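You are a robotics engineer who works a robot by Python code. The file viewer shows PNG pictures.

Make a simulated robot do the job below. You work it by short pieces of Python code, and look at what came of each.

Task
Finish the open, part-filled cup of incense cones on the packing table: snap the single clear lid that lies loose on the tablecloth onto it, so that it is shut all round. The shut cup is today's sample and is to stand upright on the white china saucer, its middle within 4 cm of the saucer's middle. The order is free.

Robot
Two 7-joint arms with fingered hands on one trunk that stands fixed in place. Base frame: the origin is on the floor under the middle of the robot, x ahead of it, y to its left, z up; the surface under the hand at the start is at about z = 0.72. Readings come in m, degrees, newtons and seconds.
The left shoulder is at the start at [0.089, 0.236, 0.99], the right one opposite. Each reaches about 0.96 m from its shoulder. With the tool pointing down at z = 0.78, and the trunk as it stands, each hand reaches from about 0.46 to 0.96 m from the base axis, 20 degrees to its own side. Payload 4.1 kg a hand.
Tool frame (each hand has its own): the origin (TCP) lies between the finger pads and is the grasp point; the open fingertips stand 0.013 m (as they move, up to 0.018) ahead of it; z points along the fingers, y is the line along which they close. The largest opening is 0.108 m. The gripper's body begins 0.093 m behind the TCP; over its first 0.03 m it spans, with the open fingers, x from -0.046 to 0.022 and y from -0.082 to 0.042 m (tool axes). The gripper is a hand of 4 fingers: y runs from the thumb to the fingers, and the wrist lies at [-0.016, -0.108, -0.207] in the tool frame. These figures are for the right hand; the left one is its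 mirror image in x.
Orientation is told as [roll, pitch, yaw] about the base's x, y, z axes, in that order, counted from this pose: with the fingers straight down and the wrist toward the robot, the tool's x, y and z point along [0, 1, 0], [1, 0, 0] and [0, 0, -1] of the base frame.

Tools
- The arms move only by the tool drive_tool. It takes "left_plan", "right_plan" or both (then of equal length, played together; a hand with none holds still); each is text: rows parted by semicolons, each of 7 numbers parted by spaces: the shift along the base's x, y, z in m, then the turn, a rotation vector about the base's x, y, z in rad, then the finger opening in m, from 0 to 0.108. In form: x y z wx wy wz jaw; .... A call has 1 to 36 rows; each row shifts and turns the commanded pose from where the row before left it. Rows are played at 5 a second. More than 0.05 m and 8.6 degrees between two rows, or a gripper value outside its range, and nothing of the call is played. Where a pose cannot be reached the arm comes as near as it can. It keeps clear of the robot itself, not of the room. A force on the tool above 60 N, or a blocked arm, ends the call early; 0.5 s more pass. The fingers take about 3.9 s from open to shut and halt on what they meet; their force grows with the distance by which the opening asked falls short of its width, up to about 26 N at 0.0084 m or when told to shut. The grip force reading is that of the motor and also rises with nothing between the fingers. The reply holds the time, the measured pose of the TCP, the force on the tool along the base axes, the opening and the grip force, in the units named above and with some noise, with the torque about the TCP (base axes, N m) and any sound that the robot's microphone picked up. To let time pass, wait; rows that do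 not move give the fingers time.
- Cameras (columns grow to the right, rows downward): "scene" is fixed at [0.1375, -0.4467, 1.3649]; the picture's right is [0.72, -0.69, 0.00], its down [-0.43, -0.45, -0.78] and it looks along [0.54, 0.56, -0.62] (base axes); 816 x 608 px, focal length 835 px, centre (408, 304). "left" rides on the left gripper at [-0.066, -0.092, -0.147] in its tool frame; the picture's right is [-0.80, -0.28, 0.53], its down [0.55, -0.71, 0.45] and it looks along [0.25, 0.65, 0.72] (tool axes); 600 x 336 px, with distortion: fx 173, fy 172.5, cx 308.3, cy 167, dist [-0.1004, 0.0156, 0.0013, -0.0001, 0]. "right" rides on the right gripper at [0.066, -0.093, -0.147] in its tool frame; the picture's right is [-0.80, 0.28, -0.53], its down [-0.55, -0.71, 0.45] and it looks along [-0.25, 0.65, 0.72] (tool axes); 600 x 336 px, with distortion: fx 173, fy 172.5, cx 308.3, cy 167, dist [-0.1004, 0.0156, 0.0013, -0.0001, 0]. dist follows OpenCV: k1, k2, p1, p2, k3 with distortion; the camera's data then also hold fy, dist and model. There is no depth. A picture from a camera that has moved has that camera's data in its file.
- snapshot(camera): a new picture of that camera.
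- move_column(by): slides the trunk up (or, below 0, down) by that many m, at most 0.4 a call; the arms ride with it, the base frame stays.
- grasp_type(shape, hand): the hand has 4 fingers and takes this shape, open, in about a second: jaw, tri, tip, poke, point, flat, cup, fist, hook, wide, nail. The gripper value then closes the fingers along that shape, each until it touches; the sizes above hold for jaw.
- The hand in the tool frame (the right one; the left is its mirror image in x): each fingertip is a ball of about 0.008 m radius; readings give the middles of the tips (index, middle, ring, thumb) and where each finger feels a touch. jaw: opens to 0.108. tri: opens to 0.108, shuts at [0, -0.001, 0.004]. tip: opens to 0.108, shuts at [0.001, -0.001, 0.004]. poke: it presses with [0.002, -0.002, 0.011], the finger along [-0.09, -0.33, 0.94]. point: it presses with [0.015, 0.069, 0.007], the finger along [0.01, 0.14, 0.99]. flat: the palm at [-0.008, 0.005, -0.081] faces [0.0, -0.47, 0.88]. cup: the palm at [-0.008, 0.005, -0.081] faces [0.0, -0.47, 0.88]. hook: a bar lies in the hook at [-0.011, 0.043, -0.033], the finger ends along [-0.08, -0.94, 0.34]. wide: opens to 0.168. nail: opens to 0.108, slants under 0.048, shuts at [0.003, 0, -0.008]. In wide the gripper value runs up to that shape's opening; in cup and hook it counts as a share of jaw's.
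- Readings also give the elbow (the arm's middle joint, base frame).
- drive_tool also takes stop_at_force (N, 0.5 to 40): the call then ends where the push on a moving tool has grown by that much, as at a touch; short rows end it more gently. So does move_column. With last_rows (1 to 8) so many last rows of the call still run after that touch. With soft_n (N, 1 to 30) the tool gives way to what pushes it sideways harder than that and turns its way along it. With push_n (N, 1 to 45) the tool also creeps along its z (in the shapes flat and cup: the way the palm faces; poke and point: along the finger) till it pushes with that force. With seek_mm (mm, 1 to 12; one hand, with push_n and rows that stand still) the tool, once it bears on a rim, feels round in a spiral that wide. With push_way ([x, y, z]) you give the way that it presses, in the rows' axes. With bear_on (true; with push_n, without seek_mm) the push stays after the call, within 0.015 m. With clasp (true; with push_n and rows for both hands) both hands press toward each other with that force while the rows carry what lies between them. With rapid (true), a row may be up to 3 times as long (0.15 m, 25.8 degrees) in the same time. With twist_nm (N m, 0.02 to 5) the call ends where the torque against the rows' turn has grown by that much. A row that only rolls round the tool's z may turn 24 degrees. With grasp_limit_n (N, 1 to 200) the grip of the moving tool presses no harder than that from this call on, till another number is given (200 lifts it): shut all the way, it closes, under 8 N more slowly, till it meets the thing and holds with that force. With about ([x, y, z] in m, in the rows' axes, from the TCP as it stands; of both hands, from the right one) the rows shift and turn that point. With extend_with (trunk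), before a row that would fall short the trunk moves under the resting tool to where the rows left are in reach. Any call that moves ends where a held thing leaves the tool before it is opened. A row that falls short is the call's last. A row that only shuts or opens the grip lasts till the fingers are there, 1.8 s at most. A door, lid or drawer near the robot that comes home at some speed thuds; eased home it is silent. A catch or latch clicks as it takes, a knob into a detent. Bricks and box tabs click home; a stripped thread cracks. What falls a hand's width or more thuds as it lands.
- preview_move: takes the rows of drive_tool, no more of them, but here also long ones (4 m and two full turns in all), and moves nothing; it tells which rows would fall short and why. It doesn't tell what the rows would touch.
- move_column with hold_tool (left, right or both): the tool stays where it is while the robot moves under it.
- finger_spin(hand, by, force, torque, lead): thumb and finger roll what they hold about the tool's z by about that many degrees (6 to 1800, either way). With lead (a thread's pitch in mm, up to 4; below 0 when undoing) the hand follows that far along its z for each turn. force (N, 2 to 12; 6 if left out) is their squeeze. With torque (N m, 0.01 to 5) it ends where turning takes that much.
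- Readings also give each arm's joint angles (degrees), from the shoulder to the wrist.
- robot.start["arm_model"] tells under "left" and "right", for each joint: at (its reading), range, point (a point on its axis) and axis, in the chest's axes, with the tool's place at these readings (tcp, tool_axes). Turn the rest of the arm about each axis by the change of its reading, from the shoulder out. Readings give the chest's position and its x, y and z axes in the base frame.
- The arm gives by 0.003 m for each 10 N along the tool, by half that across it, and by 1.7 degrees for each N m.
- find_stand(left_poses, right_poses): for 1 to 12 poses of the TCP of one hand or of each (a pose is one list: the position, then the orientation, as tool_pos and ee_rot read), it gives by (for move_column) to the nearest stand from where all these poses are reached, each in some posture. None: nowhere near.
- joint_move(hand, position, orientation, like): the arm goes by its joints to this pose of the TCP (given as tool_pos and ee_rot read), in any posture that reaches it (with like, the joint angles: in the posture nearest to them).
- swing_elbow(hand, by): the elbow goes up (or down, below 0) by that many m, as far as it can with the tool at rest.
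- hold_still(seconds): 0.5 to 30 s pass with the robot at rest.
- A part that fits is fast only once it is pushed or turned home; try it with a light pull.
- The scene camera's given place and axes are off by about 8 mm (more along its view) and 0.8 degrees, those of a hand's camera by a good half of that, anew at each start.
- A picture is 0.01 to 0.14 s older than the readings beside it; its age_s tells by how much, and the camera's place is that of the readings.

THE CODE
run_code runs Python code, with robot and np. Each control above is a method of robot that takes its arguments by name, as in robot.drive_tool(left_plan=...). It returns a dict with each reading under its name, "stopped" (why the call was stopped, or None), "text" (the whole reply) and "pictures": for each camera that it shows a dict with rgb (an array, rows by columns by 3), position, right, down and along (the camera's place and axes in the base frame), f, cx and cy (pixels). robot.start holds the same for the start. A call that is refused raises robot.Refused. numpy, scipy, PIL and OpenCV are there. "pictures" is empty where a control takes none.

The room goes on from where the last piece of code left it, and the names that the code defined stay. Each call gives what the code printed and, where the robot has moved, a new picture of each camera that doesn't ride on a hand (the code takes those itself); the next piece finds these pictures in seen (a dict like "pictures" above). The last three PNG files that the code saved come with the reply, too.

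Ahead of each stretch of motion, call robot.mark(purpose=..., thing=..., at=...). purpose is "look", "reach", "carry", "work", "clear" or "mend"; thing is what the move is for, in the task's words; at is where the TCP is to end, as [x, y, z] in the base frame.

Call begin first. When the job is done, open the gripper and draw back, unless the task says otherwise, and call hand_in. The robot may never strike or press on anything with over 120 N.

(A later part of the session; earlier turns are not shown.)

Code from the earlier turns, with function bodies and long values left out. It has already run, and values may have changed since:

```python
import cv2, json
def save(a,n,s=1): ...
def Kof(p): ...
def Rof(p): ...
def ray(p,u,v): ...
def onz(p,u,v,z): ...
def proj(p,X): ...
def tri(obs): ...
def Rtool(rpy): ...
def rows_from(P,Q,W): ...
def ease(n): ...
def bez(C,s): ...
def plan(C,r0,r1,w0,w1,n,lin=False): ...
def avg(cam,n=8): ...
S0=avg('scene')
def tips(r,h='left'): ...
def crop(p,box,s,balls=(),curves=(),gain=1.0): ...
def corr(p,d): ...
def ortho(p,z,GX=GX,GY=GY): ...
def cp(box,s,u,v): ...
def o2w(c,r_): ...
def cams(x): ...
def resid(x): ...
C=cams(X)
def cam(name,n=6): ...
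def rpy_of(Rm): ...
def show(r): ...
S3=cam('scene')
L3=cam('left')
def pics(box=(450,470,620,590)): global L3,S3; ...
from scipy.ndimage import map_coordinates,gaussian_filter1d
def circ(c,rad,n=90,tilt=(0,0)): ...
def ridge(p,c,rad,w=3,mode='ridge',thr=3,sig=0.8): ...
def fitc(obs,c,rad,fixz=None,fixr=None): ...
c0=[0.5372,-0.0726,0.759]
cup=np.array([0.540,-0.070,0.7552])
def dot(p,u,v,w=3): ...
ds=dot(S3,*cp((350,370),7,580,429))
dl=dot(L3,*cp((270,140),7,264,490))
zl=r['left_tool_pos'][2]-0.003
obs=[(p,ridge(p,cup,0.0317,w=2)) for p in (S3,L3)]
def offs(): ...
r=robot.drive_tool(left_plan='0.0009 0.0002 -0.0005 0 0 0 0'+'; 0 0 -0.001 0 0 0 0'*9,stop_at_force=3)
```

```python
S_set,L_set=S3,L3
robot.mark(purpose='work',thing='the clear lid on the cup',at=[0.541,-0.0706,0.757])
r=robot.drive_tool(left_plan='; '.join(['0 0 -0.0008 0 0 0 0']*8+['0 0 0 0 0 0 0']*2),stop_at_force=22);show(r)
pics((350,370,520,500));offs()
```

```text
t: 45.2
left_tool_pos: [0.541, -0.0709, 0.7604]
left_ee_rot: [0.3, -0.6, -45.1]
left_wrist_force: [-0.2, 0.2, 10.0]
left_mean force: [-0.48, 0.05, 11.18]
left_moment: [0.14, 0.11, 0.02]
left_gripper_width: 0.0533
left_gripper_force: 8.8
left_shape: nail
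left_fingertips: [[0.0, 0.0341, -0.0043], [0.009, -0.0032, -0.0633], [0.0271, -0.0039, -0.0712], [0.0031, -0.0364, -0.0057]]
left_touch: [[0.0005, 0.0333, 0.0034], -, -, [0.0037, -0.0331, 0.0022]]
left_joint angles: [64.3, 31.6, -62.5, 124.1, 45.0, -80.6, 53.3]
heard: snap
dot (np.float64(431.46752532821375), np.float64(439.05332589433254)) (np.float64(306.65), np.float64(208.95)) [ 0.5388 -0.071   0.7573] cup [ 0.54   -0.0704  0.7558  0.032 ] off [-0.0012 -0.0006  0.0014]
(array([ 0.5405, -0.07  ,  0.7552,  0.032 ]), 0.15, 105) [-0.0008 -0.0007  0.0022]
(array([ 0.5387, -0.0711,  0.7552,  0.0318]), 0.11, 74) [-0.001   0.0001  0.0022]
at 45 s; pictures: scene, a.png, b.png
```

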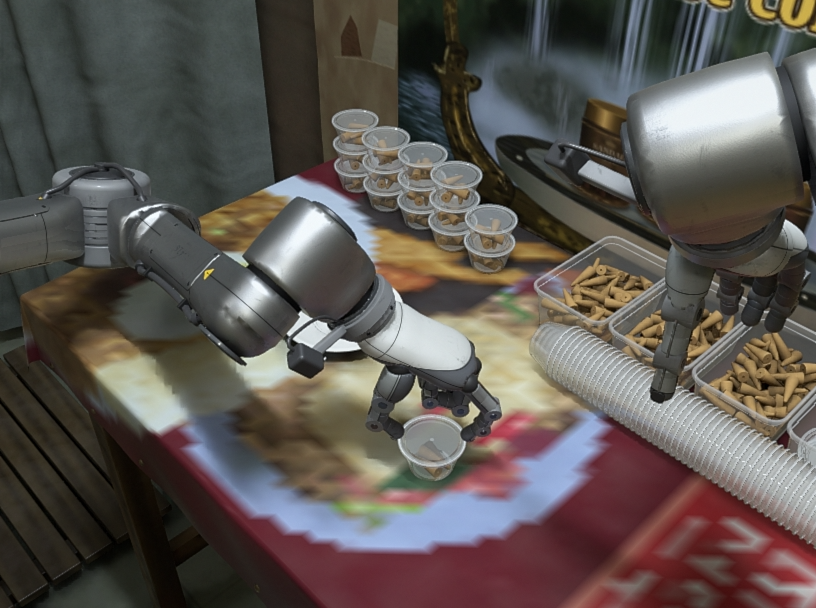

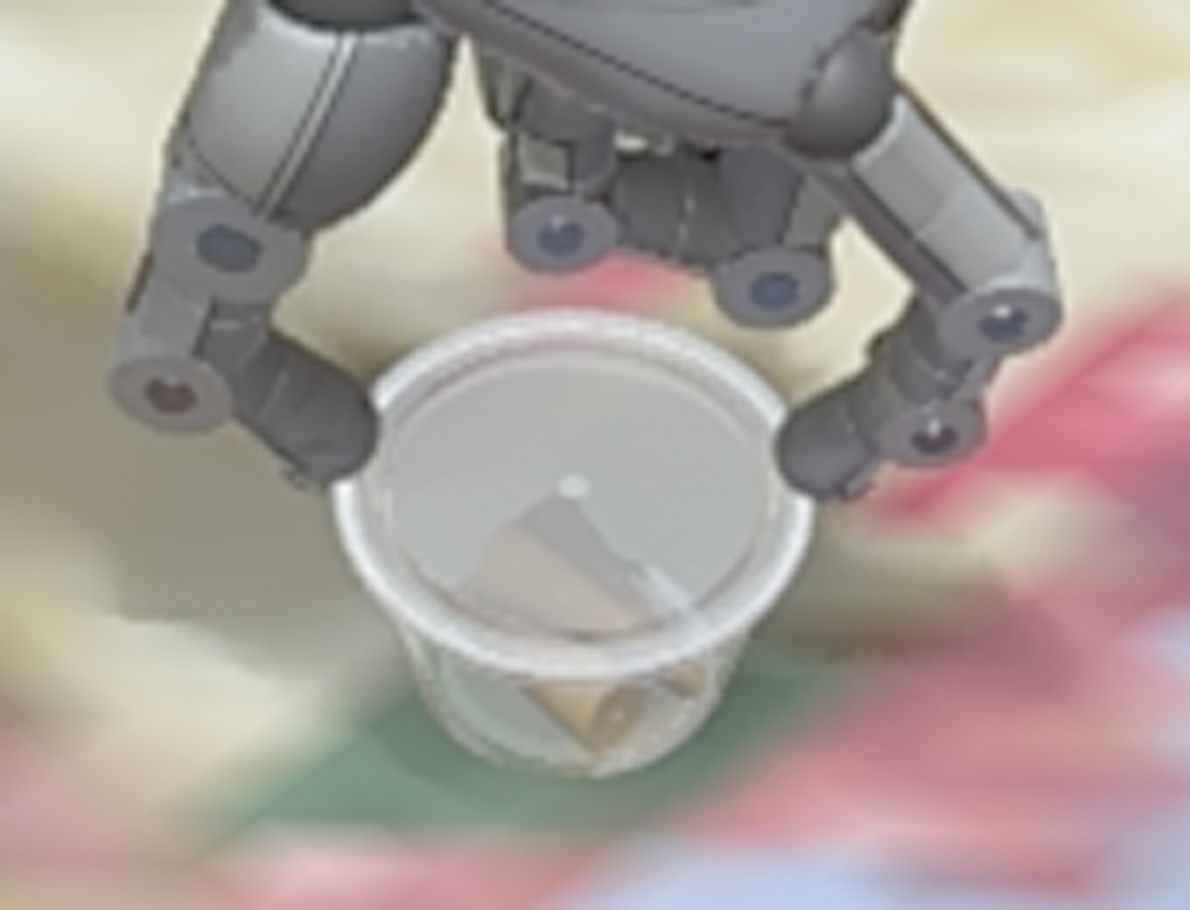

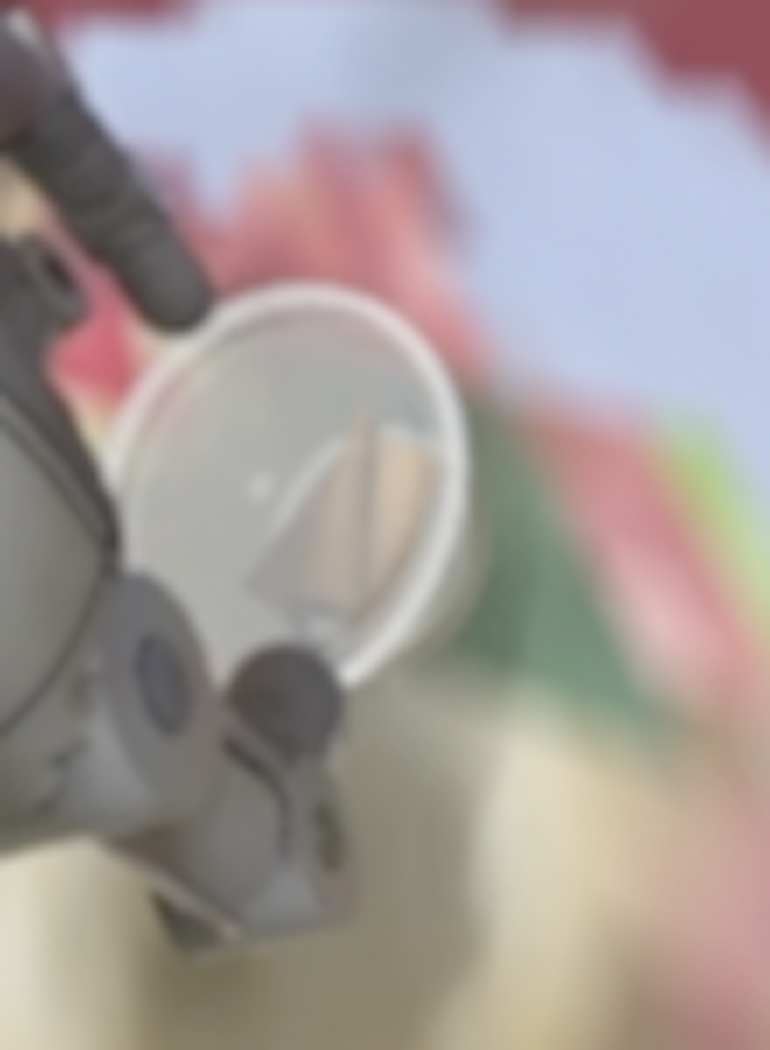

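```python
R3=cam('right')
a=crop(S_set,(390,405,475,490),7);b=crop(S3,(390,405,475,490),7)
save(np.hstack([a,b]),'a.png')
save(crop(S0,(420,150,525,280),8),'b.png')
save(np.hstack([crop(L_set,(280,175,345,250),9),crop(L3,(280,175,345,250),9)]),'c.png')
# finished two-stack: bottom ring and the top lid's dot
bt=onz(S3,489.7,260.5,0.721);print(bt)
for z in (0.79,0.792,0.794,0.796,0.80): print(z,onz(S3,*dot(S0,490.8,218.3,1.5),z))
ob=(S3,ridge(S3,[0.540,-0.0705,0.721],0.0205,w=2,thr=2));print('bottom',fitc([ob],c0,0.02,fixz=0.721))
for z in (0.755,0.756,0.757,0.758): print(z,onz(S3,431.47,439.05,z))
```

```text
[0.8442 0.1215 0.721 ]
0.79 [0.8384 0.1212 0.79  ]
0.792 [0.836  0.1192 0.792 ]
0.794 [0.8336 0.1173 0.794 ]
0.796 [0.8311 0.1153 0.796 ]
0.8 [0.8262 0.1113 0.8   ]
bottom (array([ 0.54  , -0.0701,  0.721 ,  0.0209]), 0.41, 84)
0.755 [ 0.5413 -0.0692  0.755 ]
0.756 [ 0.5406 -0.0699  0.756 ]
0.757 [ 0.54   -0.0705  0.757 ]
0.758 [ 0.5393 -0.0711  0.758 ]
at 45 s; pictures: a.png, b.png, c.png
```

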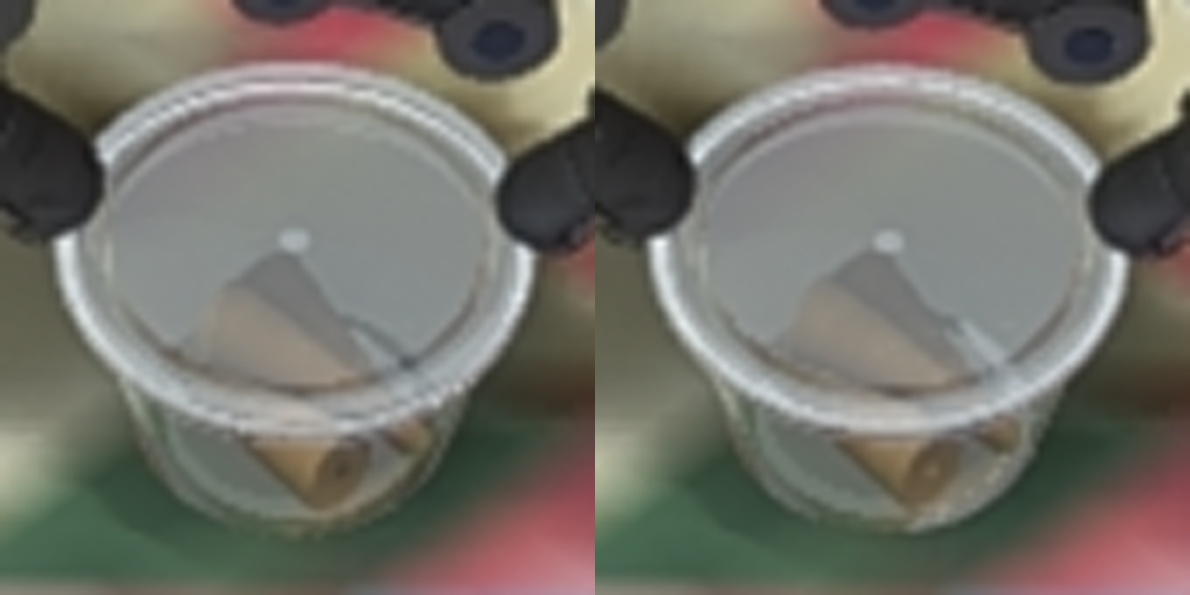

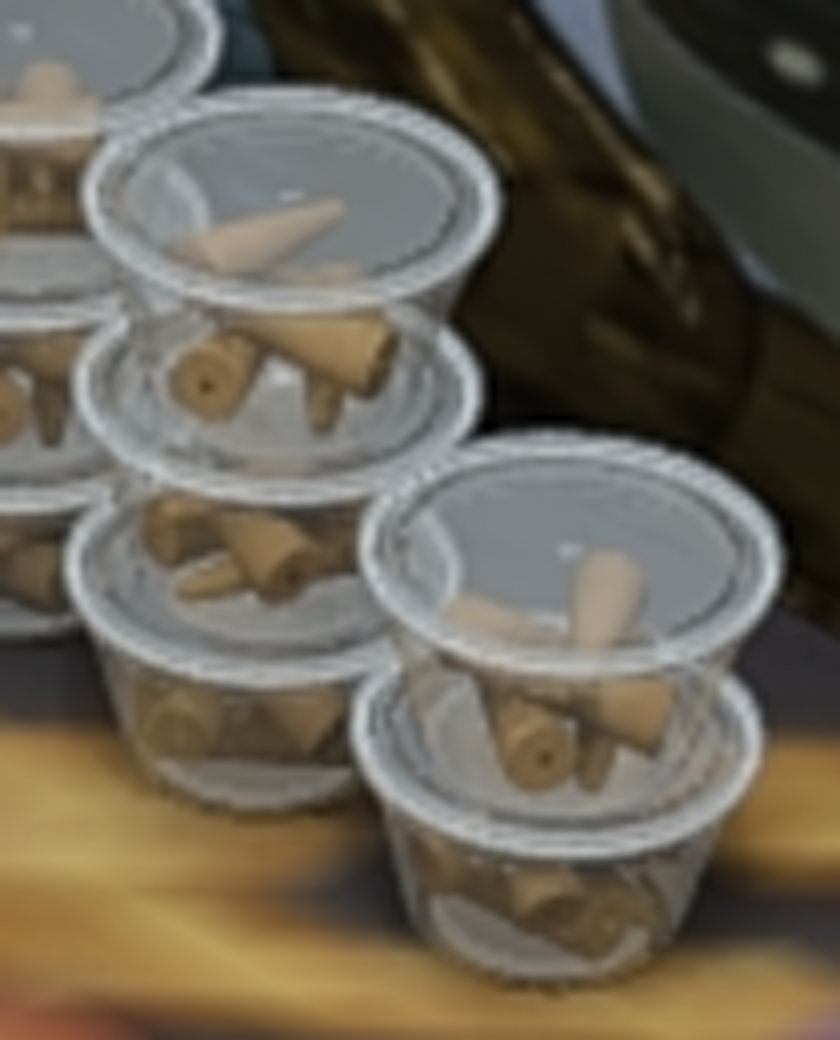

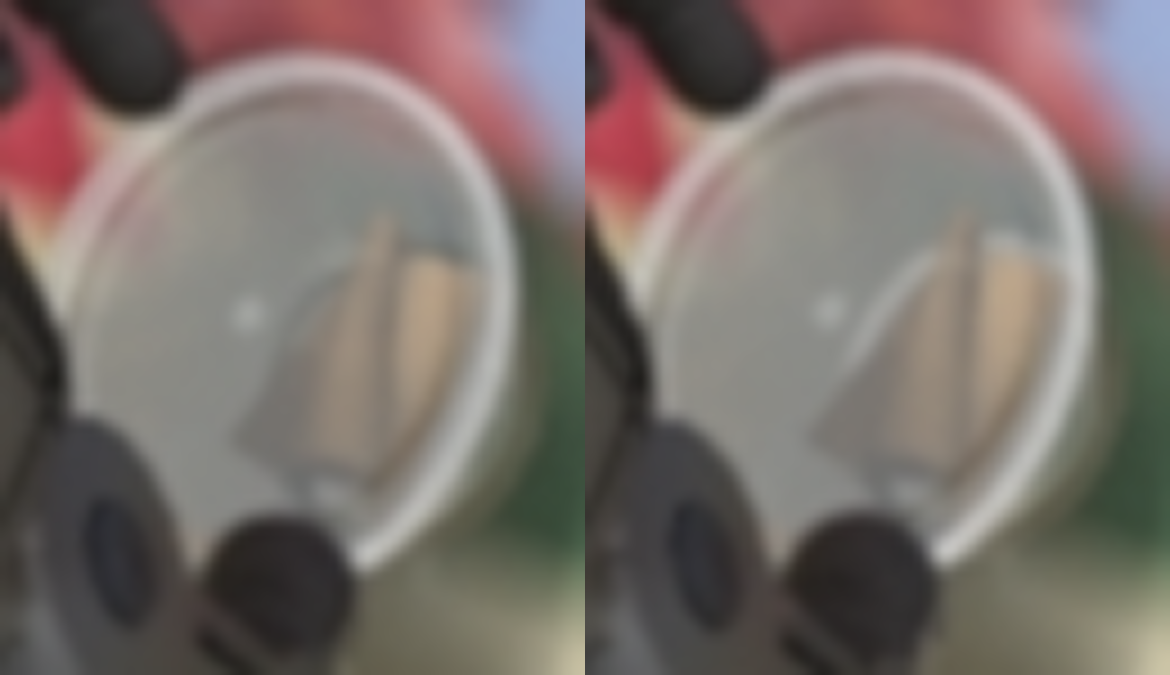

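```python
# saucer measure from the start pictures
sc=[0.6182,0.1602,0.742]
o=[(p,ridge(p,sc,0.074,w=7,mode='edge')) for p in (C[0],C[1],C[2])];sa=fitc(o,sc,0.074);print('saucer rim',sa)
robot.mark(purpose='carry',thing='the shut cup',at=[0.618,0.160,0.765])
r=robot.drive_tool(left_plan='0 0 0.003 0 0 0 0; 0 0 0.003 0 0 0 0; 0 0 0.004 0 0 0 0; 0 0 0.005 0 0 0 0; 0 0 0.005 0 0 0 0; 0 0 0.003 0 0 0 0');show(r)
pics((350,360,520,500))
```

```text
saucer rim (array([0.6192, 0.1598, 0.7403, 0.075 ]), 0.24, 300)
t: 46.9
left_tool_pos: [0.5395, -0.069, 0.7764]
left_ee_rot: [0.3, -0.7, -45.1]
left_wrist_force: [0.0, -0.4, -0.5]
left_moment: [0.01, 0.02, 0.02]
left_gripper_width: 0.0533
left_gripper_force: 9.1
left_shape: nail
left_fingertips: [[0.0, 0.0341, -0.0043], [0.009, -0.0032, -0.0633], [0.0271, -0.0039, -0.0712], [0.0031, -0.0364, -0.0057]]
left_touch: [[0.0007, 0.0315, 0.0028], -, -, [0.0043, -0.0344, 0.0038]]
left_joint angles: [65.8, 32.0, -61.0, 125.0, 47.2, -81.8, 53.7]
at 47 s; pictures: scene, a.png, b.png
```

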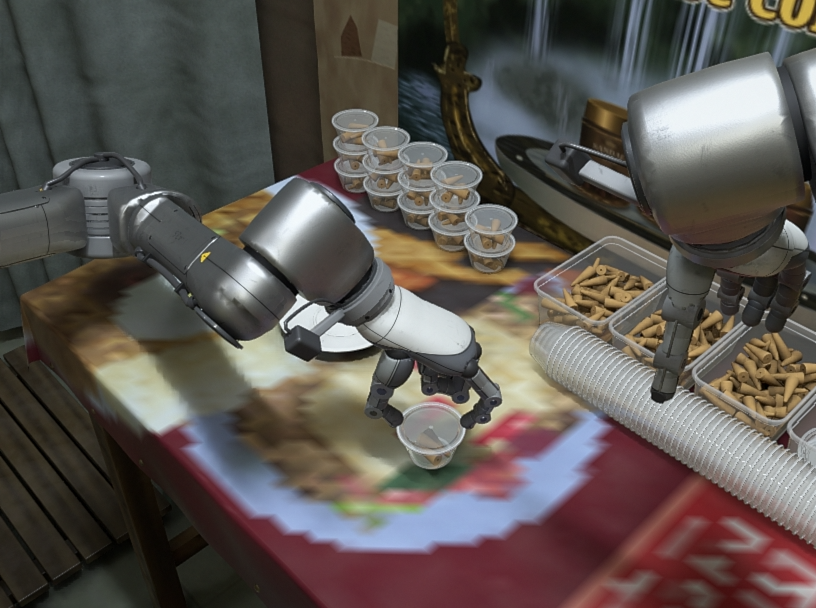

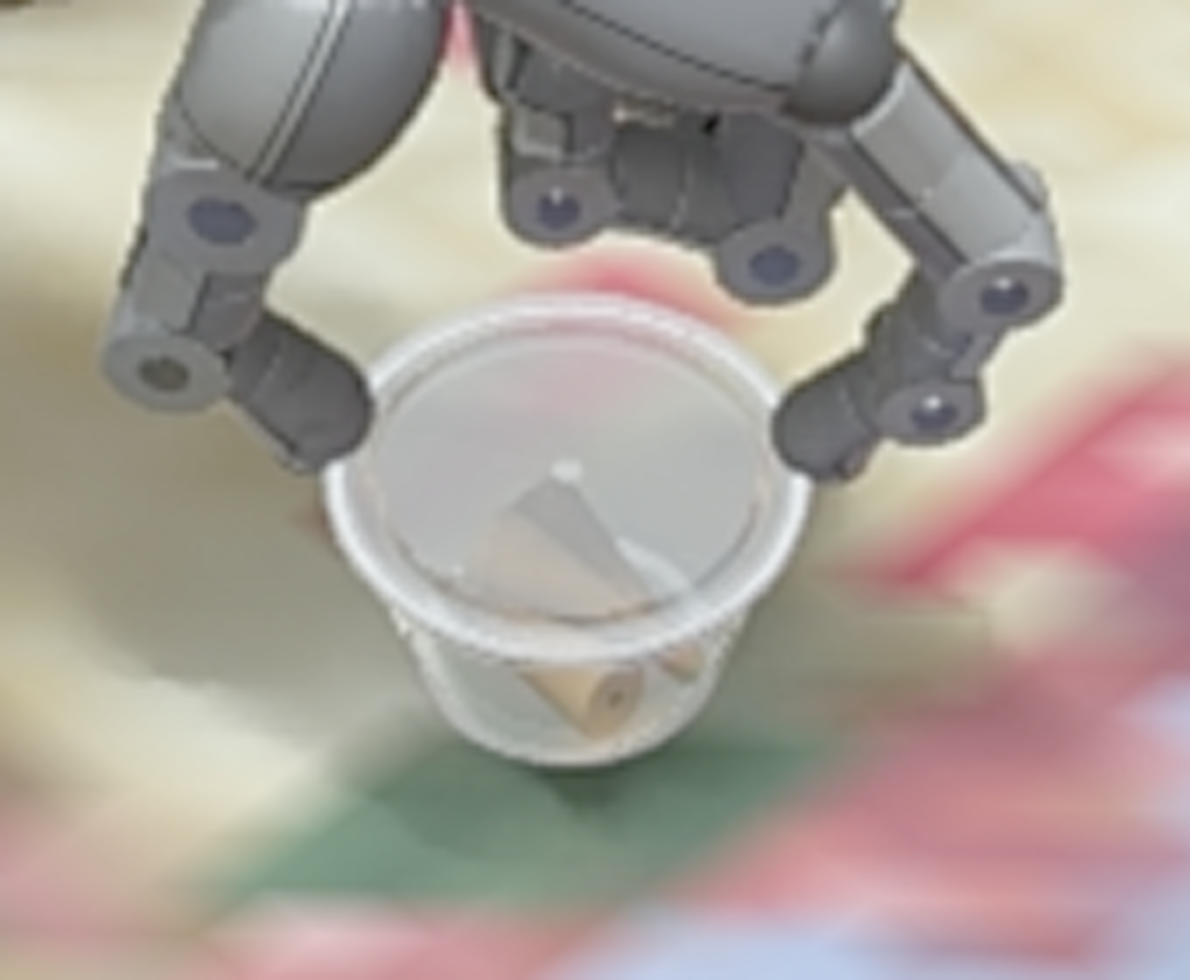

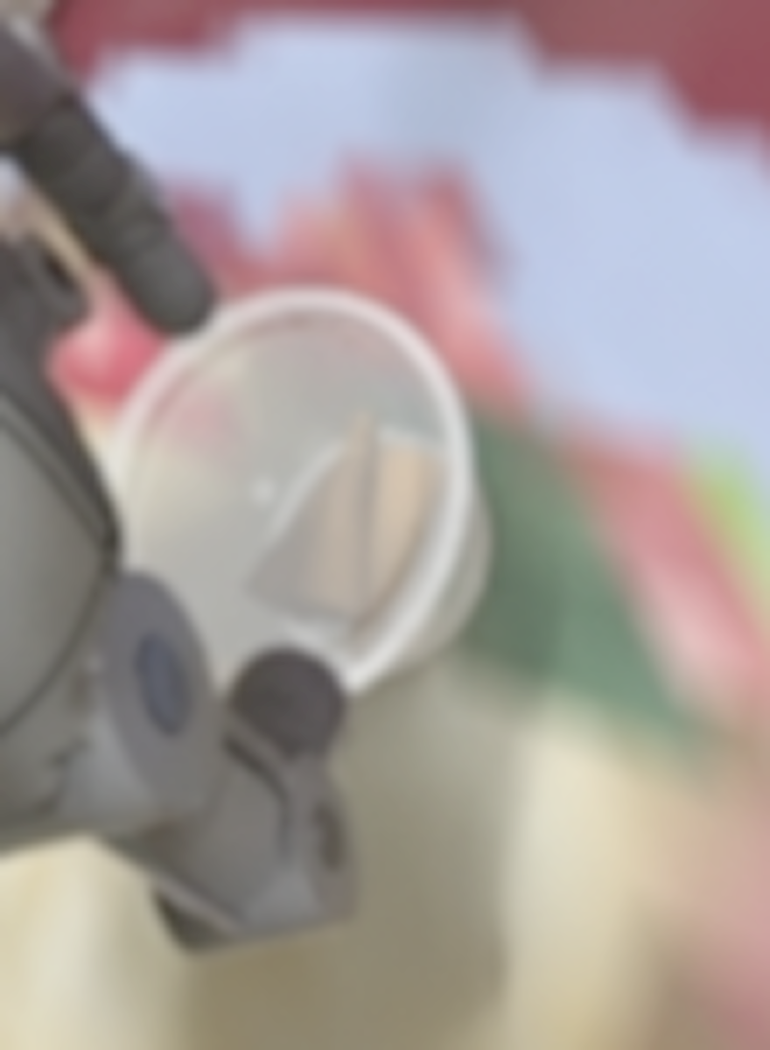

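```python
p=np.array(r['left_tool_pos']);t=np.array([0.6190,0.1595,0.776])
Cb=[p,[p[0]+0.005,p[1]+0.02,0.825],[t[0]-0.003,t[1]-0.01,0.84],t]
print([(round(float(np.linalg.norm(bez(Cb,s)[:2]-t[:2])),3),round(float(bez(Cb,s)[2]-0.0405),3)) for s in ease(18)])
pl=plan(Cb,[0,0,0],[0,0,0],0,0,18)
pv=robot.preview_move(left_plan=pl+'; 0 0 -0.015 0 0 0 0')['text'];print(pv)
if pv.startswith('every row'):
    r=robot.drive_tool(left_plan=pl);show(r);print(r['left_elbow'])
    pics((260,230,430,370))
```

```text
[(0.242, 0.736), (0.241, 0.737), (0.24, 0.74), (0.235, 0.745), (0.228, 0.752), (0.215, 0.758), (0.197, 0.765), (0.174, 0.771), (0.147, 0.776), (0.117, 0.778), (0.088, 0.778), (0.061, 0.775), (0.039, 0.769), (0.023, 0.762), (0.011, 0.755), (0.005, 0.747), (0.001, 0.741), (0.0, 0.737), (0.0, 0.736)]
every row is in reach
left fingertips at the last pose, as now bent (base frame): [[0.644, 0.134, 0.767], [0.623, 0.167, 0.824], [0.635, 0.181, 0.832], [0.597, 0.186, 0.766]]
t: 50.8
left_tool_pos: [0.6195, 0.1588, 0.7758]
left_ee_rot: [0.2, -0.7, -45.1]
left_wrist_force: [0.6, 0.0, -0.1]
left_moment: [0.0, 0.01, 0.01]
left_gripper_width: 0.0533
left_gripper_force: 9.0
left_shape: nail
left_fingertips: [[0.0, 0.0341, -0.0043], [0.009, -0.0032, -0.0633], [0.0271, -0.0039, -0.0712], [0.0031, -0.0364, -0.0057]]
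left_touch: [[0.001, 0.0323, 0.0026], -, -, [0.0043, -0.0337, 0.0029]]
left_joint angles: [53.6, 59.0, -46.4, 121.9, 66.2, -67.0, 25.0]
[0.3452, 0.5128, 0.9039]
at 51 s; pictures: scene, a.png, b.png
```

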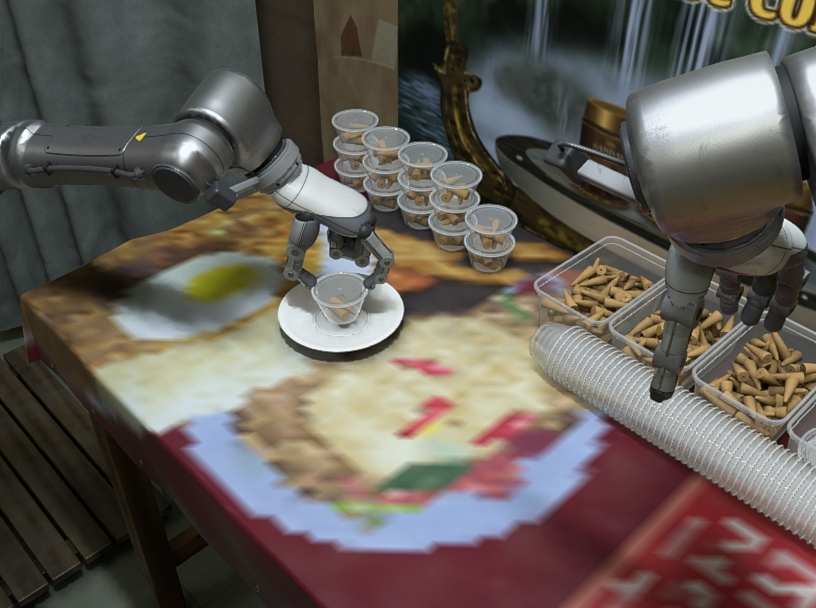

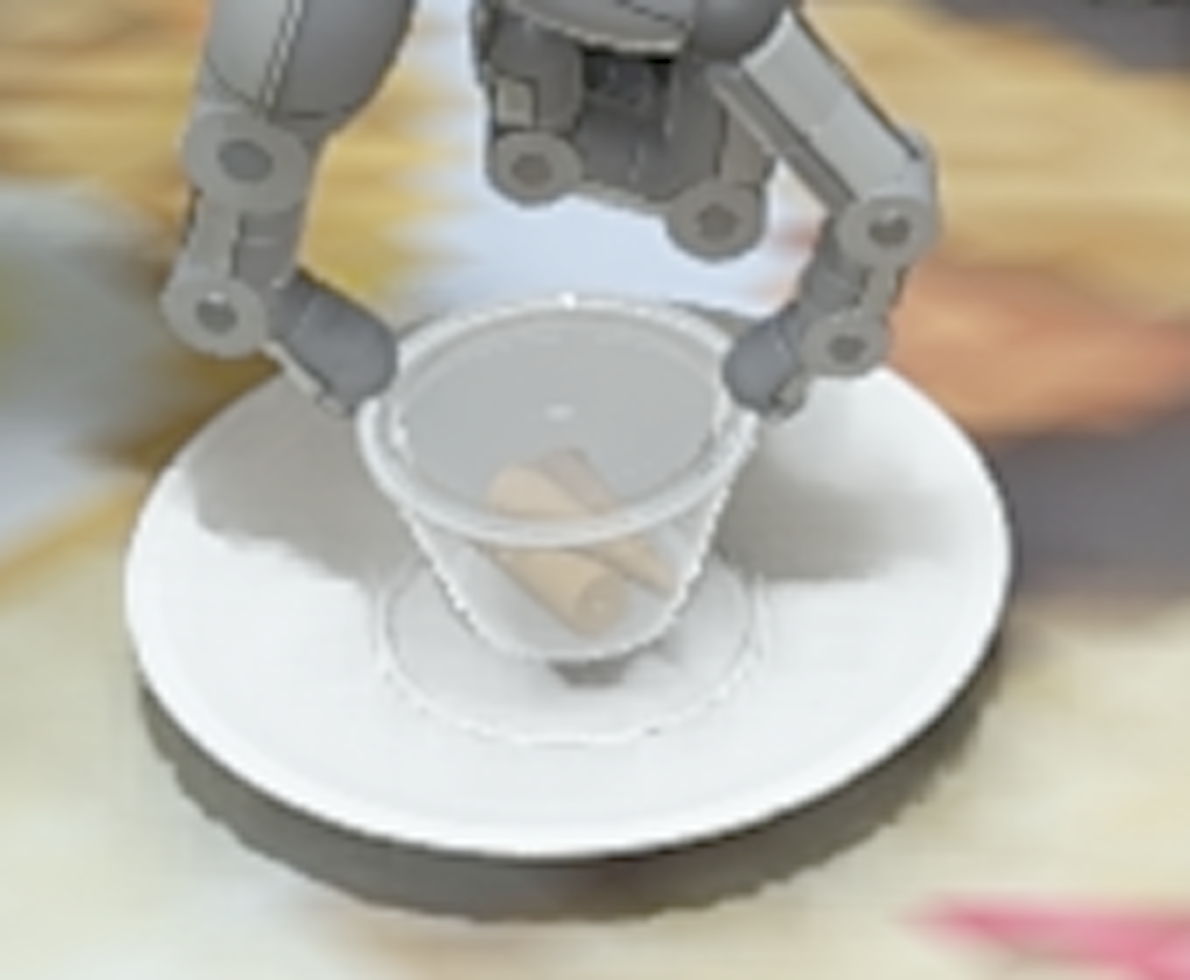

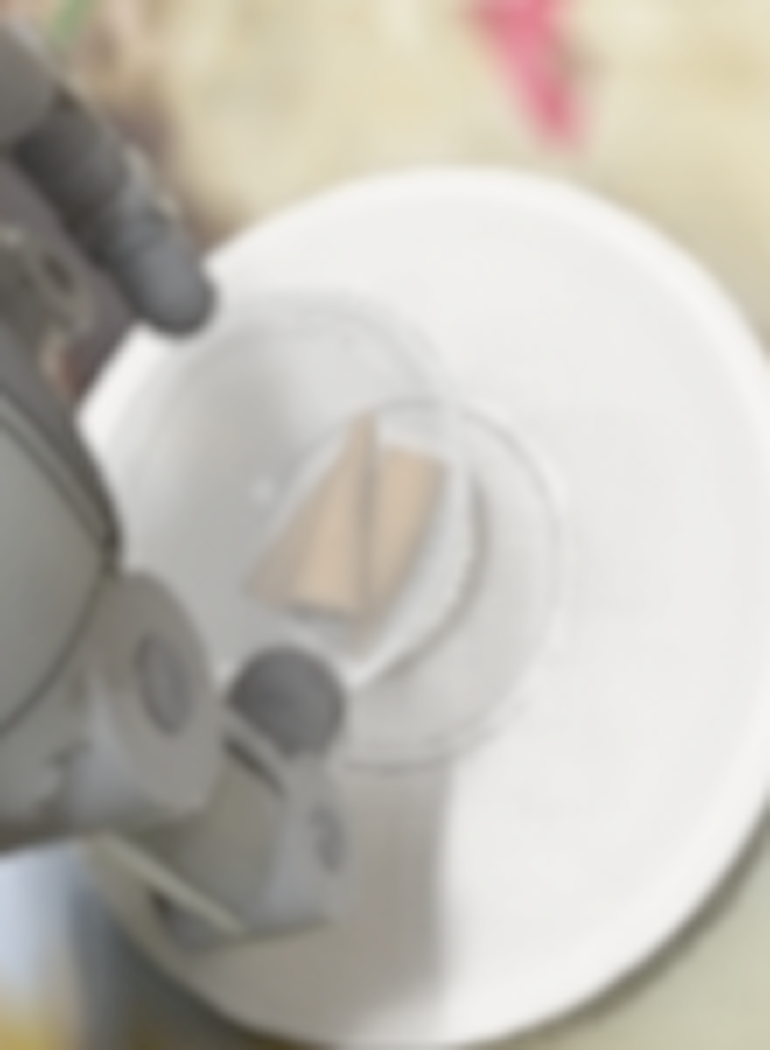

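```python
r=robot.drive_tool(left_plan='0.0007 0 -0.003 0 0 0 0; 0.0005 0 -0.003 0 0 0 0; 0 0 -0.002 0 0 0 0'+'; 0 0 -0.0012 0 0 0 0'*10,stop_at_force=3);show(r)
pics((260,230,430,370))
```

```text
t: 53.0
left_tool_pos: [0.6208, 0.1597, 0.766]
left_ee_rot: [0.2, -0.7, -45.1]
left_wrist_force: [-0.4, 0.2, 0.3]
left_moment: [0.03, 0.05, 0.01]
left_gripper_width: 0.053
left_gripper_force: 8.9
left_shape: nail
left_fingertips: [[-0.0005, 0.0321, -0.0059], [0.009, -0.0032, -0.0633], [0.0271, -0.0039, -0.0712], [0.0024, -0.0356, -0.005]]
left_touch: [[0.0007, 0.0323, 0.0015], -, -, [0.0053, -0.0335, 0.0039]]
left_joint angles: [52.9, 58.6, -46.8, 121.3, 65.3, -66.3, 24.5]
stopped in row 8 (left hand): the force on the tool changed by as much as was asked; the commanded pose now lies on the row's line, as far along as the tool got
at 53 s; pictures: scene, a.png, b.png
```

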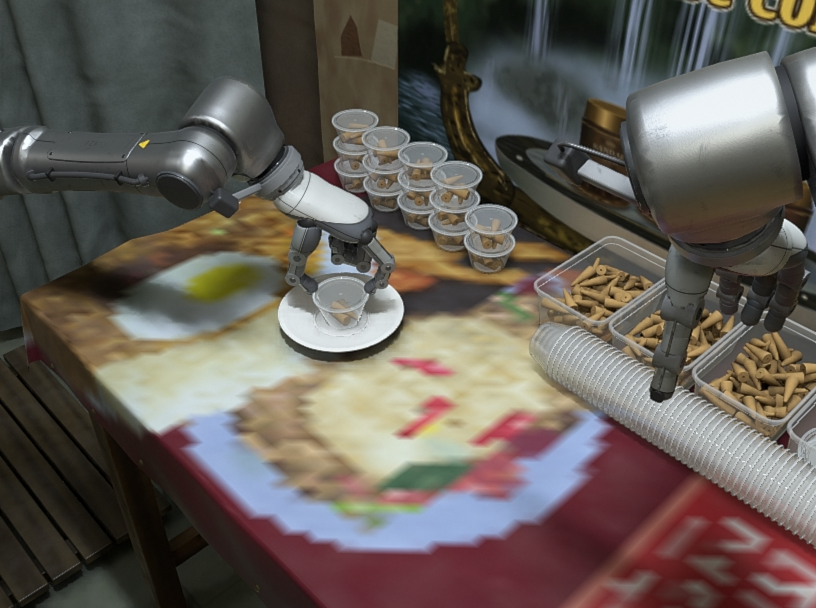

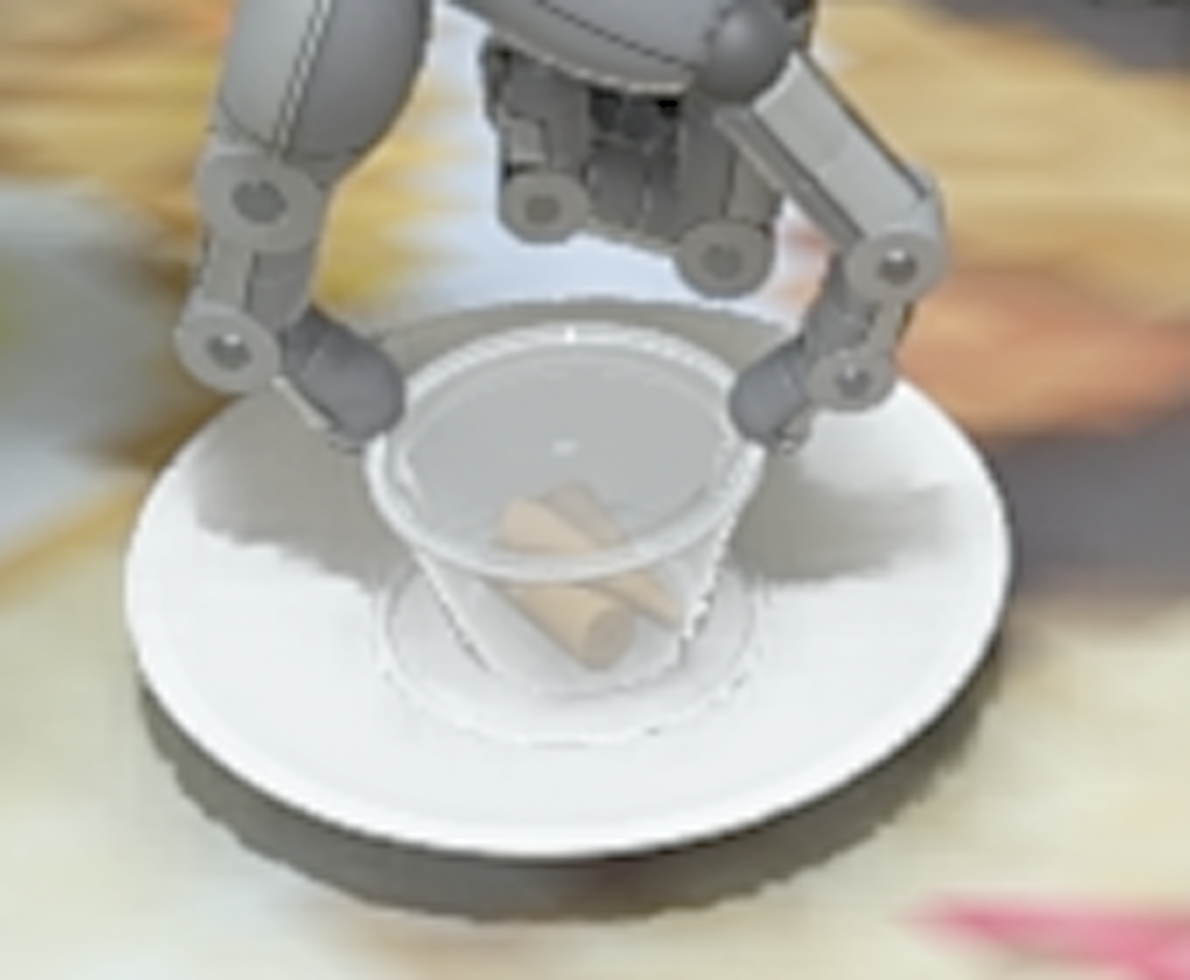

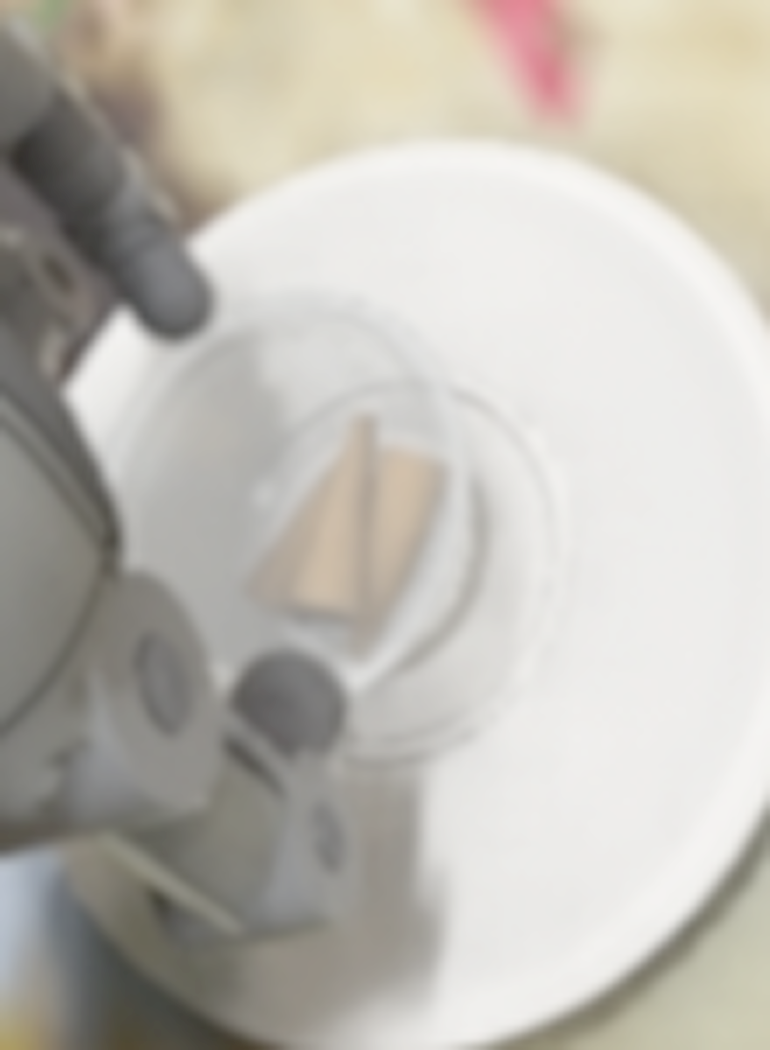

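```python
p=np.array(r['left_tool_pos']);t=np.array([0.60,0.20,0.90])
robot.mark(purpose='clear',thing='the shut cup',at=t.tolist())
r=robot.drive_tool(left_plan='0 0 0 0 0 0 0.078');show(r)
if r['left_gripper_width']>0.072:
    r=robot.drive_tool(left_plan=plan([p,p+[0,0,0.07],t],[0,0,0],[0,0,0],0.095,0.108,10));show(r)
S3=cam('scene');L3=cam('left');R3=cam('right')
save(crop(S3,(270,255,415,370),8),'a.png');save(L3['rgb'],'l.png',2)
df=np.abs(S3['f32']/S3['f32'].mean()-S0['f32']/S0['f32'].mean()).max(2)*200
save(np.clip(df,0,255).astype(np.uint8),'d.png')
ds=dot(S3,*cp((260,230),7,565,446));D=onz(S3,*ds,0.7625);print(D,np.linalg.norm(D[:2]-sa[0][:2]))
```

```text
t: 54.7
left_tool_pos: [0.6209, 0.1597, 0.7659]
left_ee_rot: [0.2, -0.7, -45.1]
left_wrist_force: [-0.4, -0.2, -0.5]
left_mean force: [-0.31, -0.15, 0.41]
left_moment: [0.01, 0.01, 0.02]
left_gripper_width: 0.0774
left_gripper_force: 0.0
left_shape: nail
left_fingertips: [[0.0003, 0.0476, 0.0041], [0.0087, -0.0049, -0.052], [0.0275, -0.0076, -0.0598], [0.0052, -0.0476, 0.0022]]
left_joint angles: [52.8, 58.6, -46.8, 121.3, 65.3, -66.3, 24.5]
t: 57.6
left_tool_pos: [0.6017, 0.1977, 0.9004]
left_ee_rot: [0.2, -0.7, -45.1]
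left_wrist_force: [0.1, 0.1, 0.1]
left_moment: [0.0, -0.02, 0.03]
left_gripper_width: 0.1038
left_gripper_force: 0.0
left_shape: nail
left_fingertips: [[-0.0003, 0.0558, 0.0058], [0.0087, -0.0045, -0.0509], [0.0275, -0.0076, -0.0598], [0.0063, -0.0606, 0.0023]]
left_joint angles: [62.3, 67.7, -37.2, 123.1, 84.0, -74.0, 22.8]
[0.6186 0.1559 0.7625] 0.004004390561252582
at 58 s; pictures: scene, a.png, l.png, d.png
```

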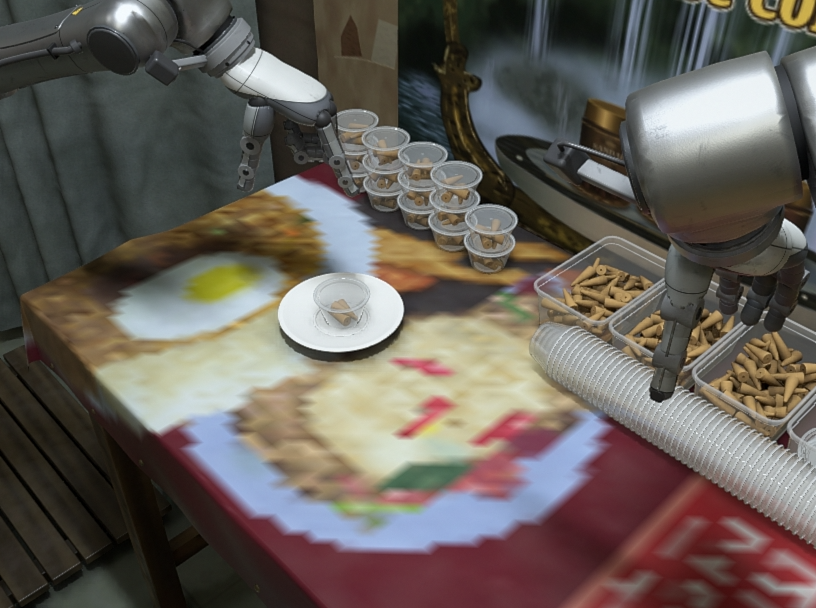

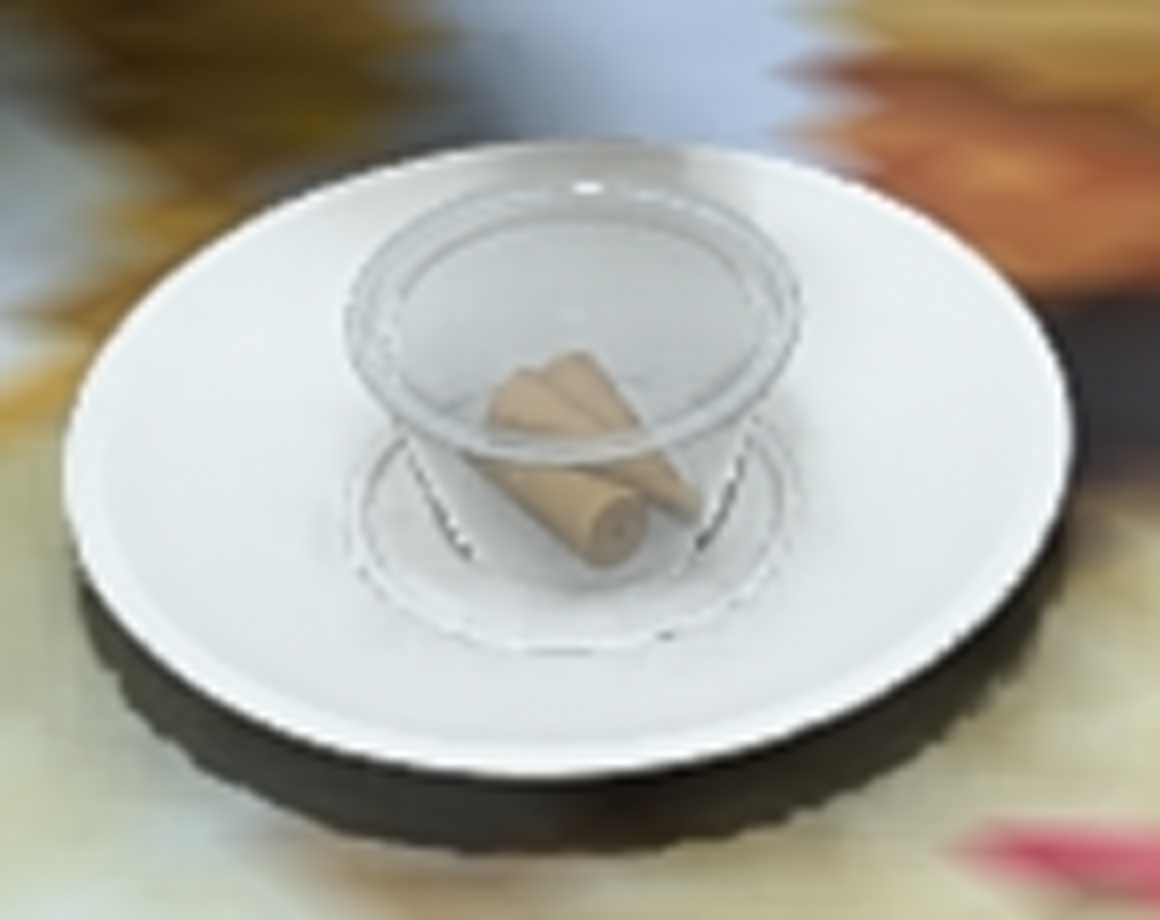

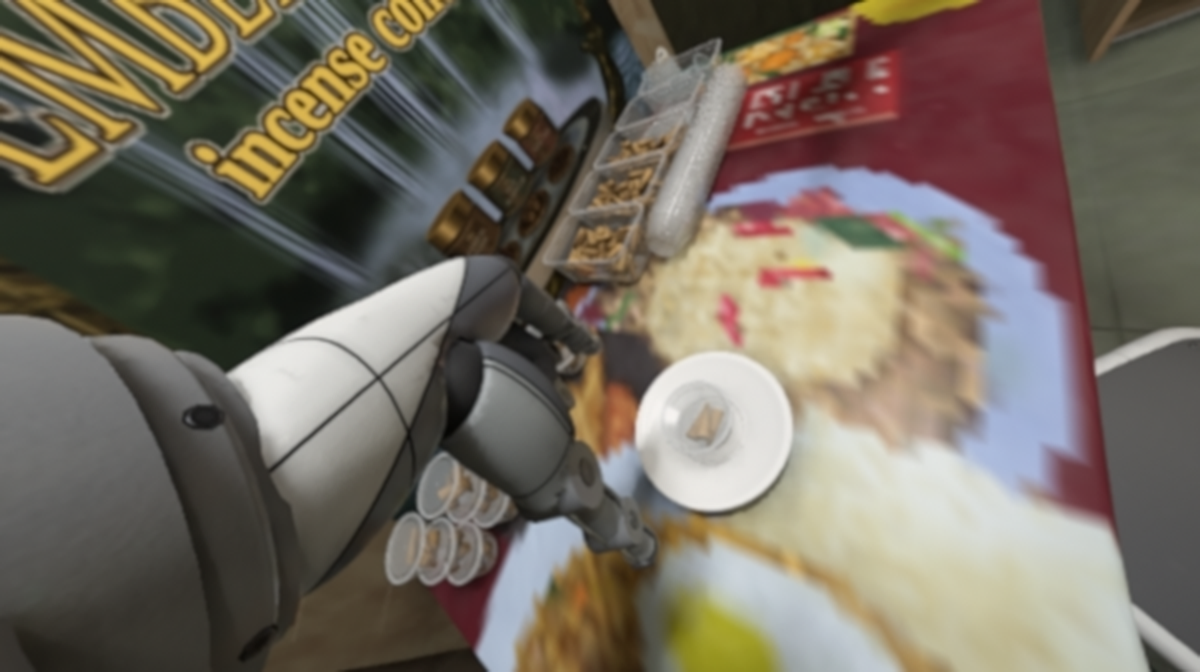

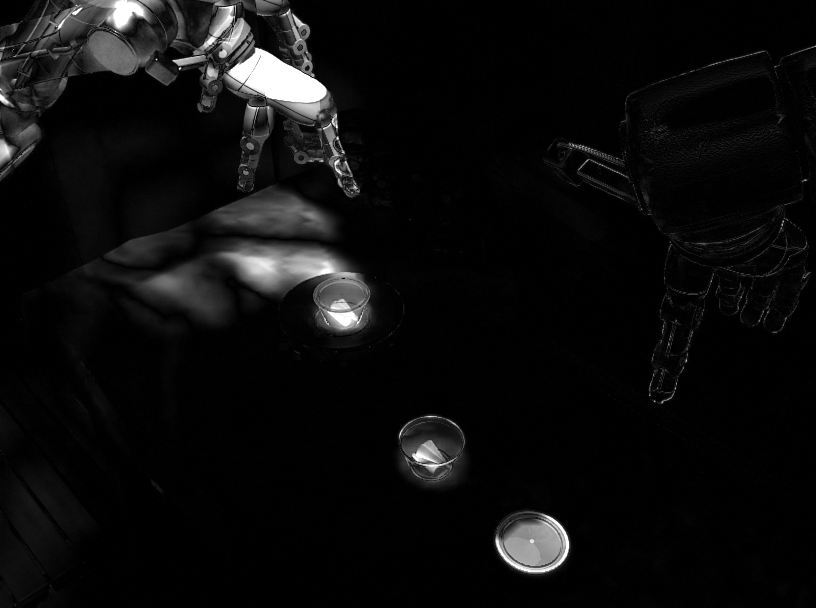

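Request:
hand_in()

```text
Handed in.
```

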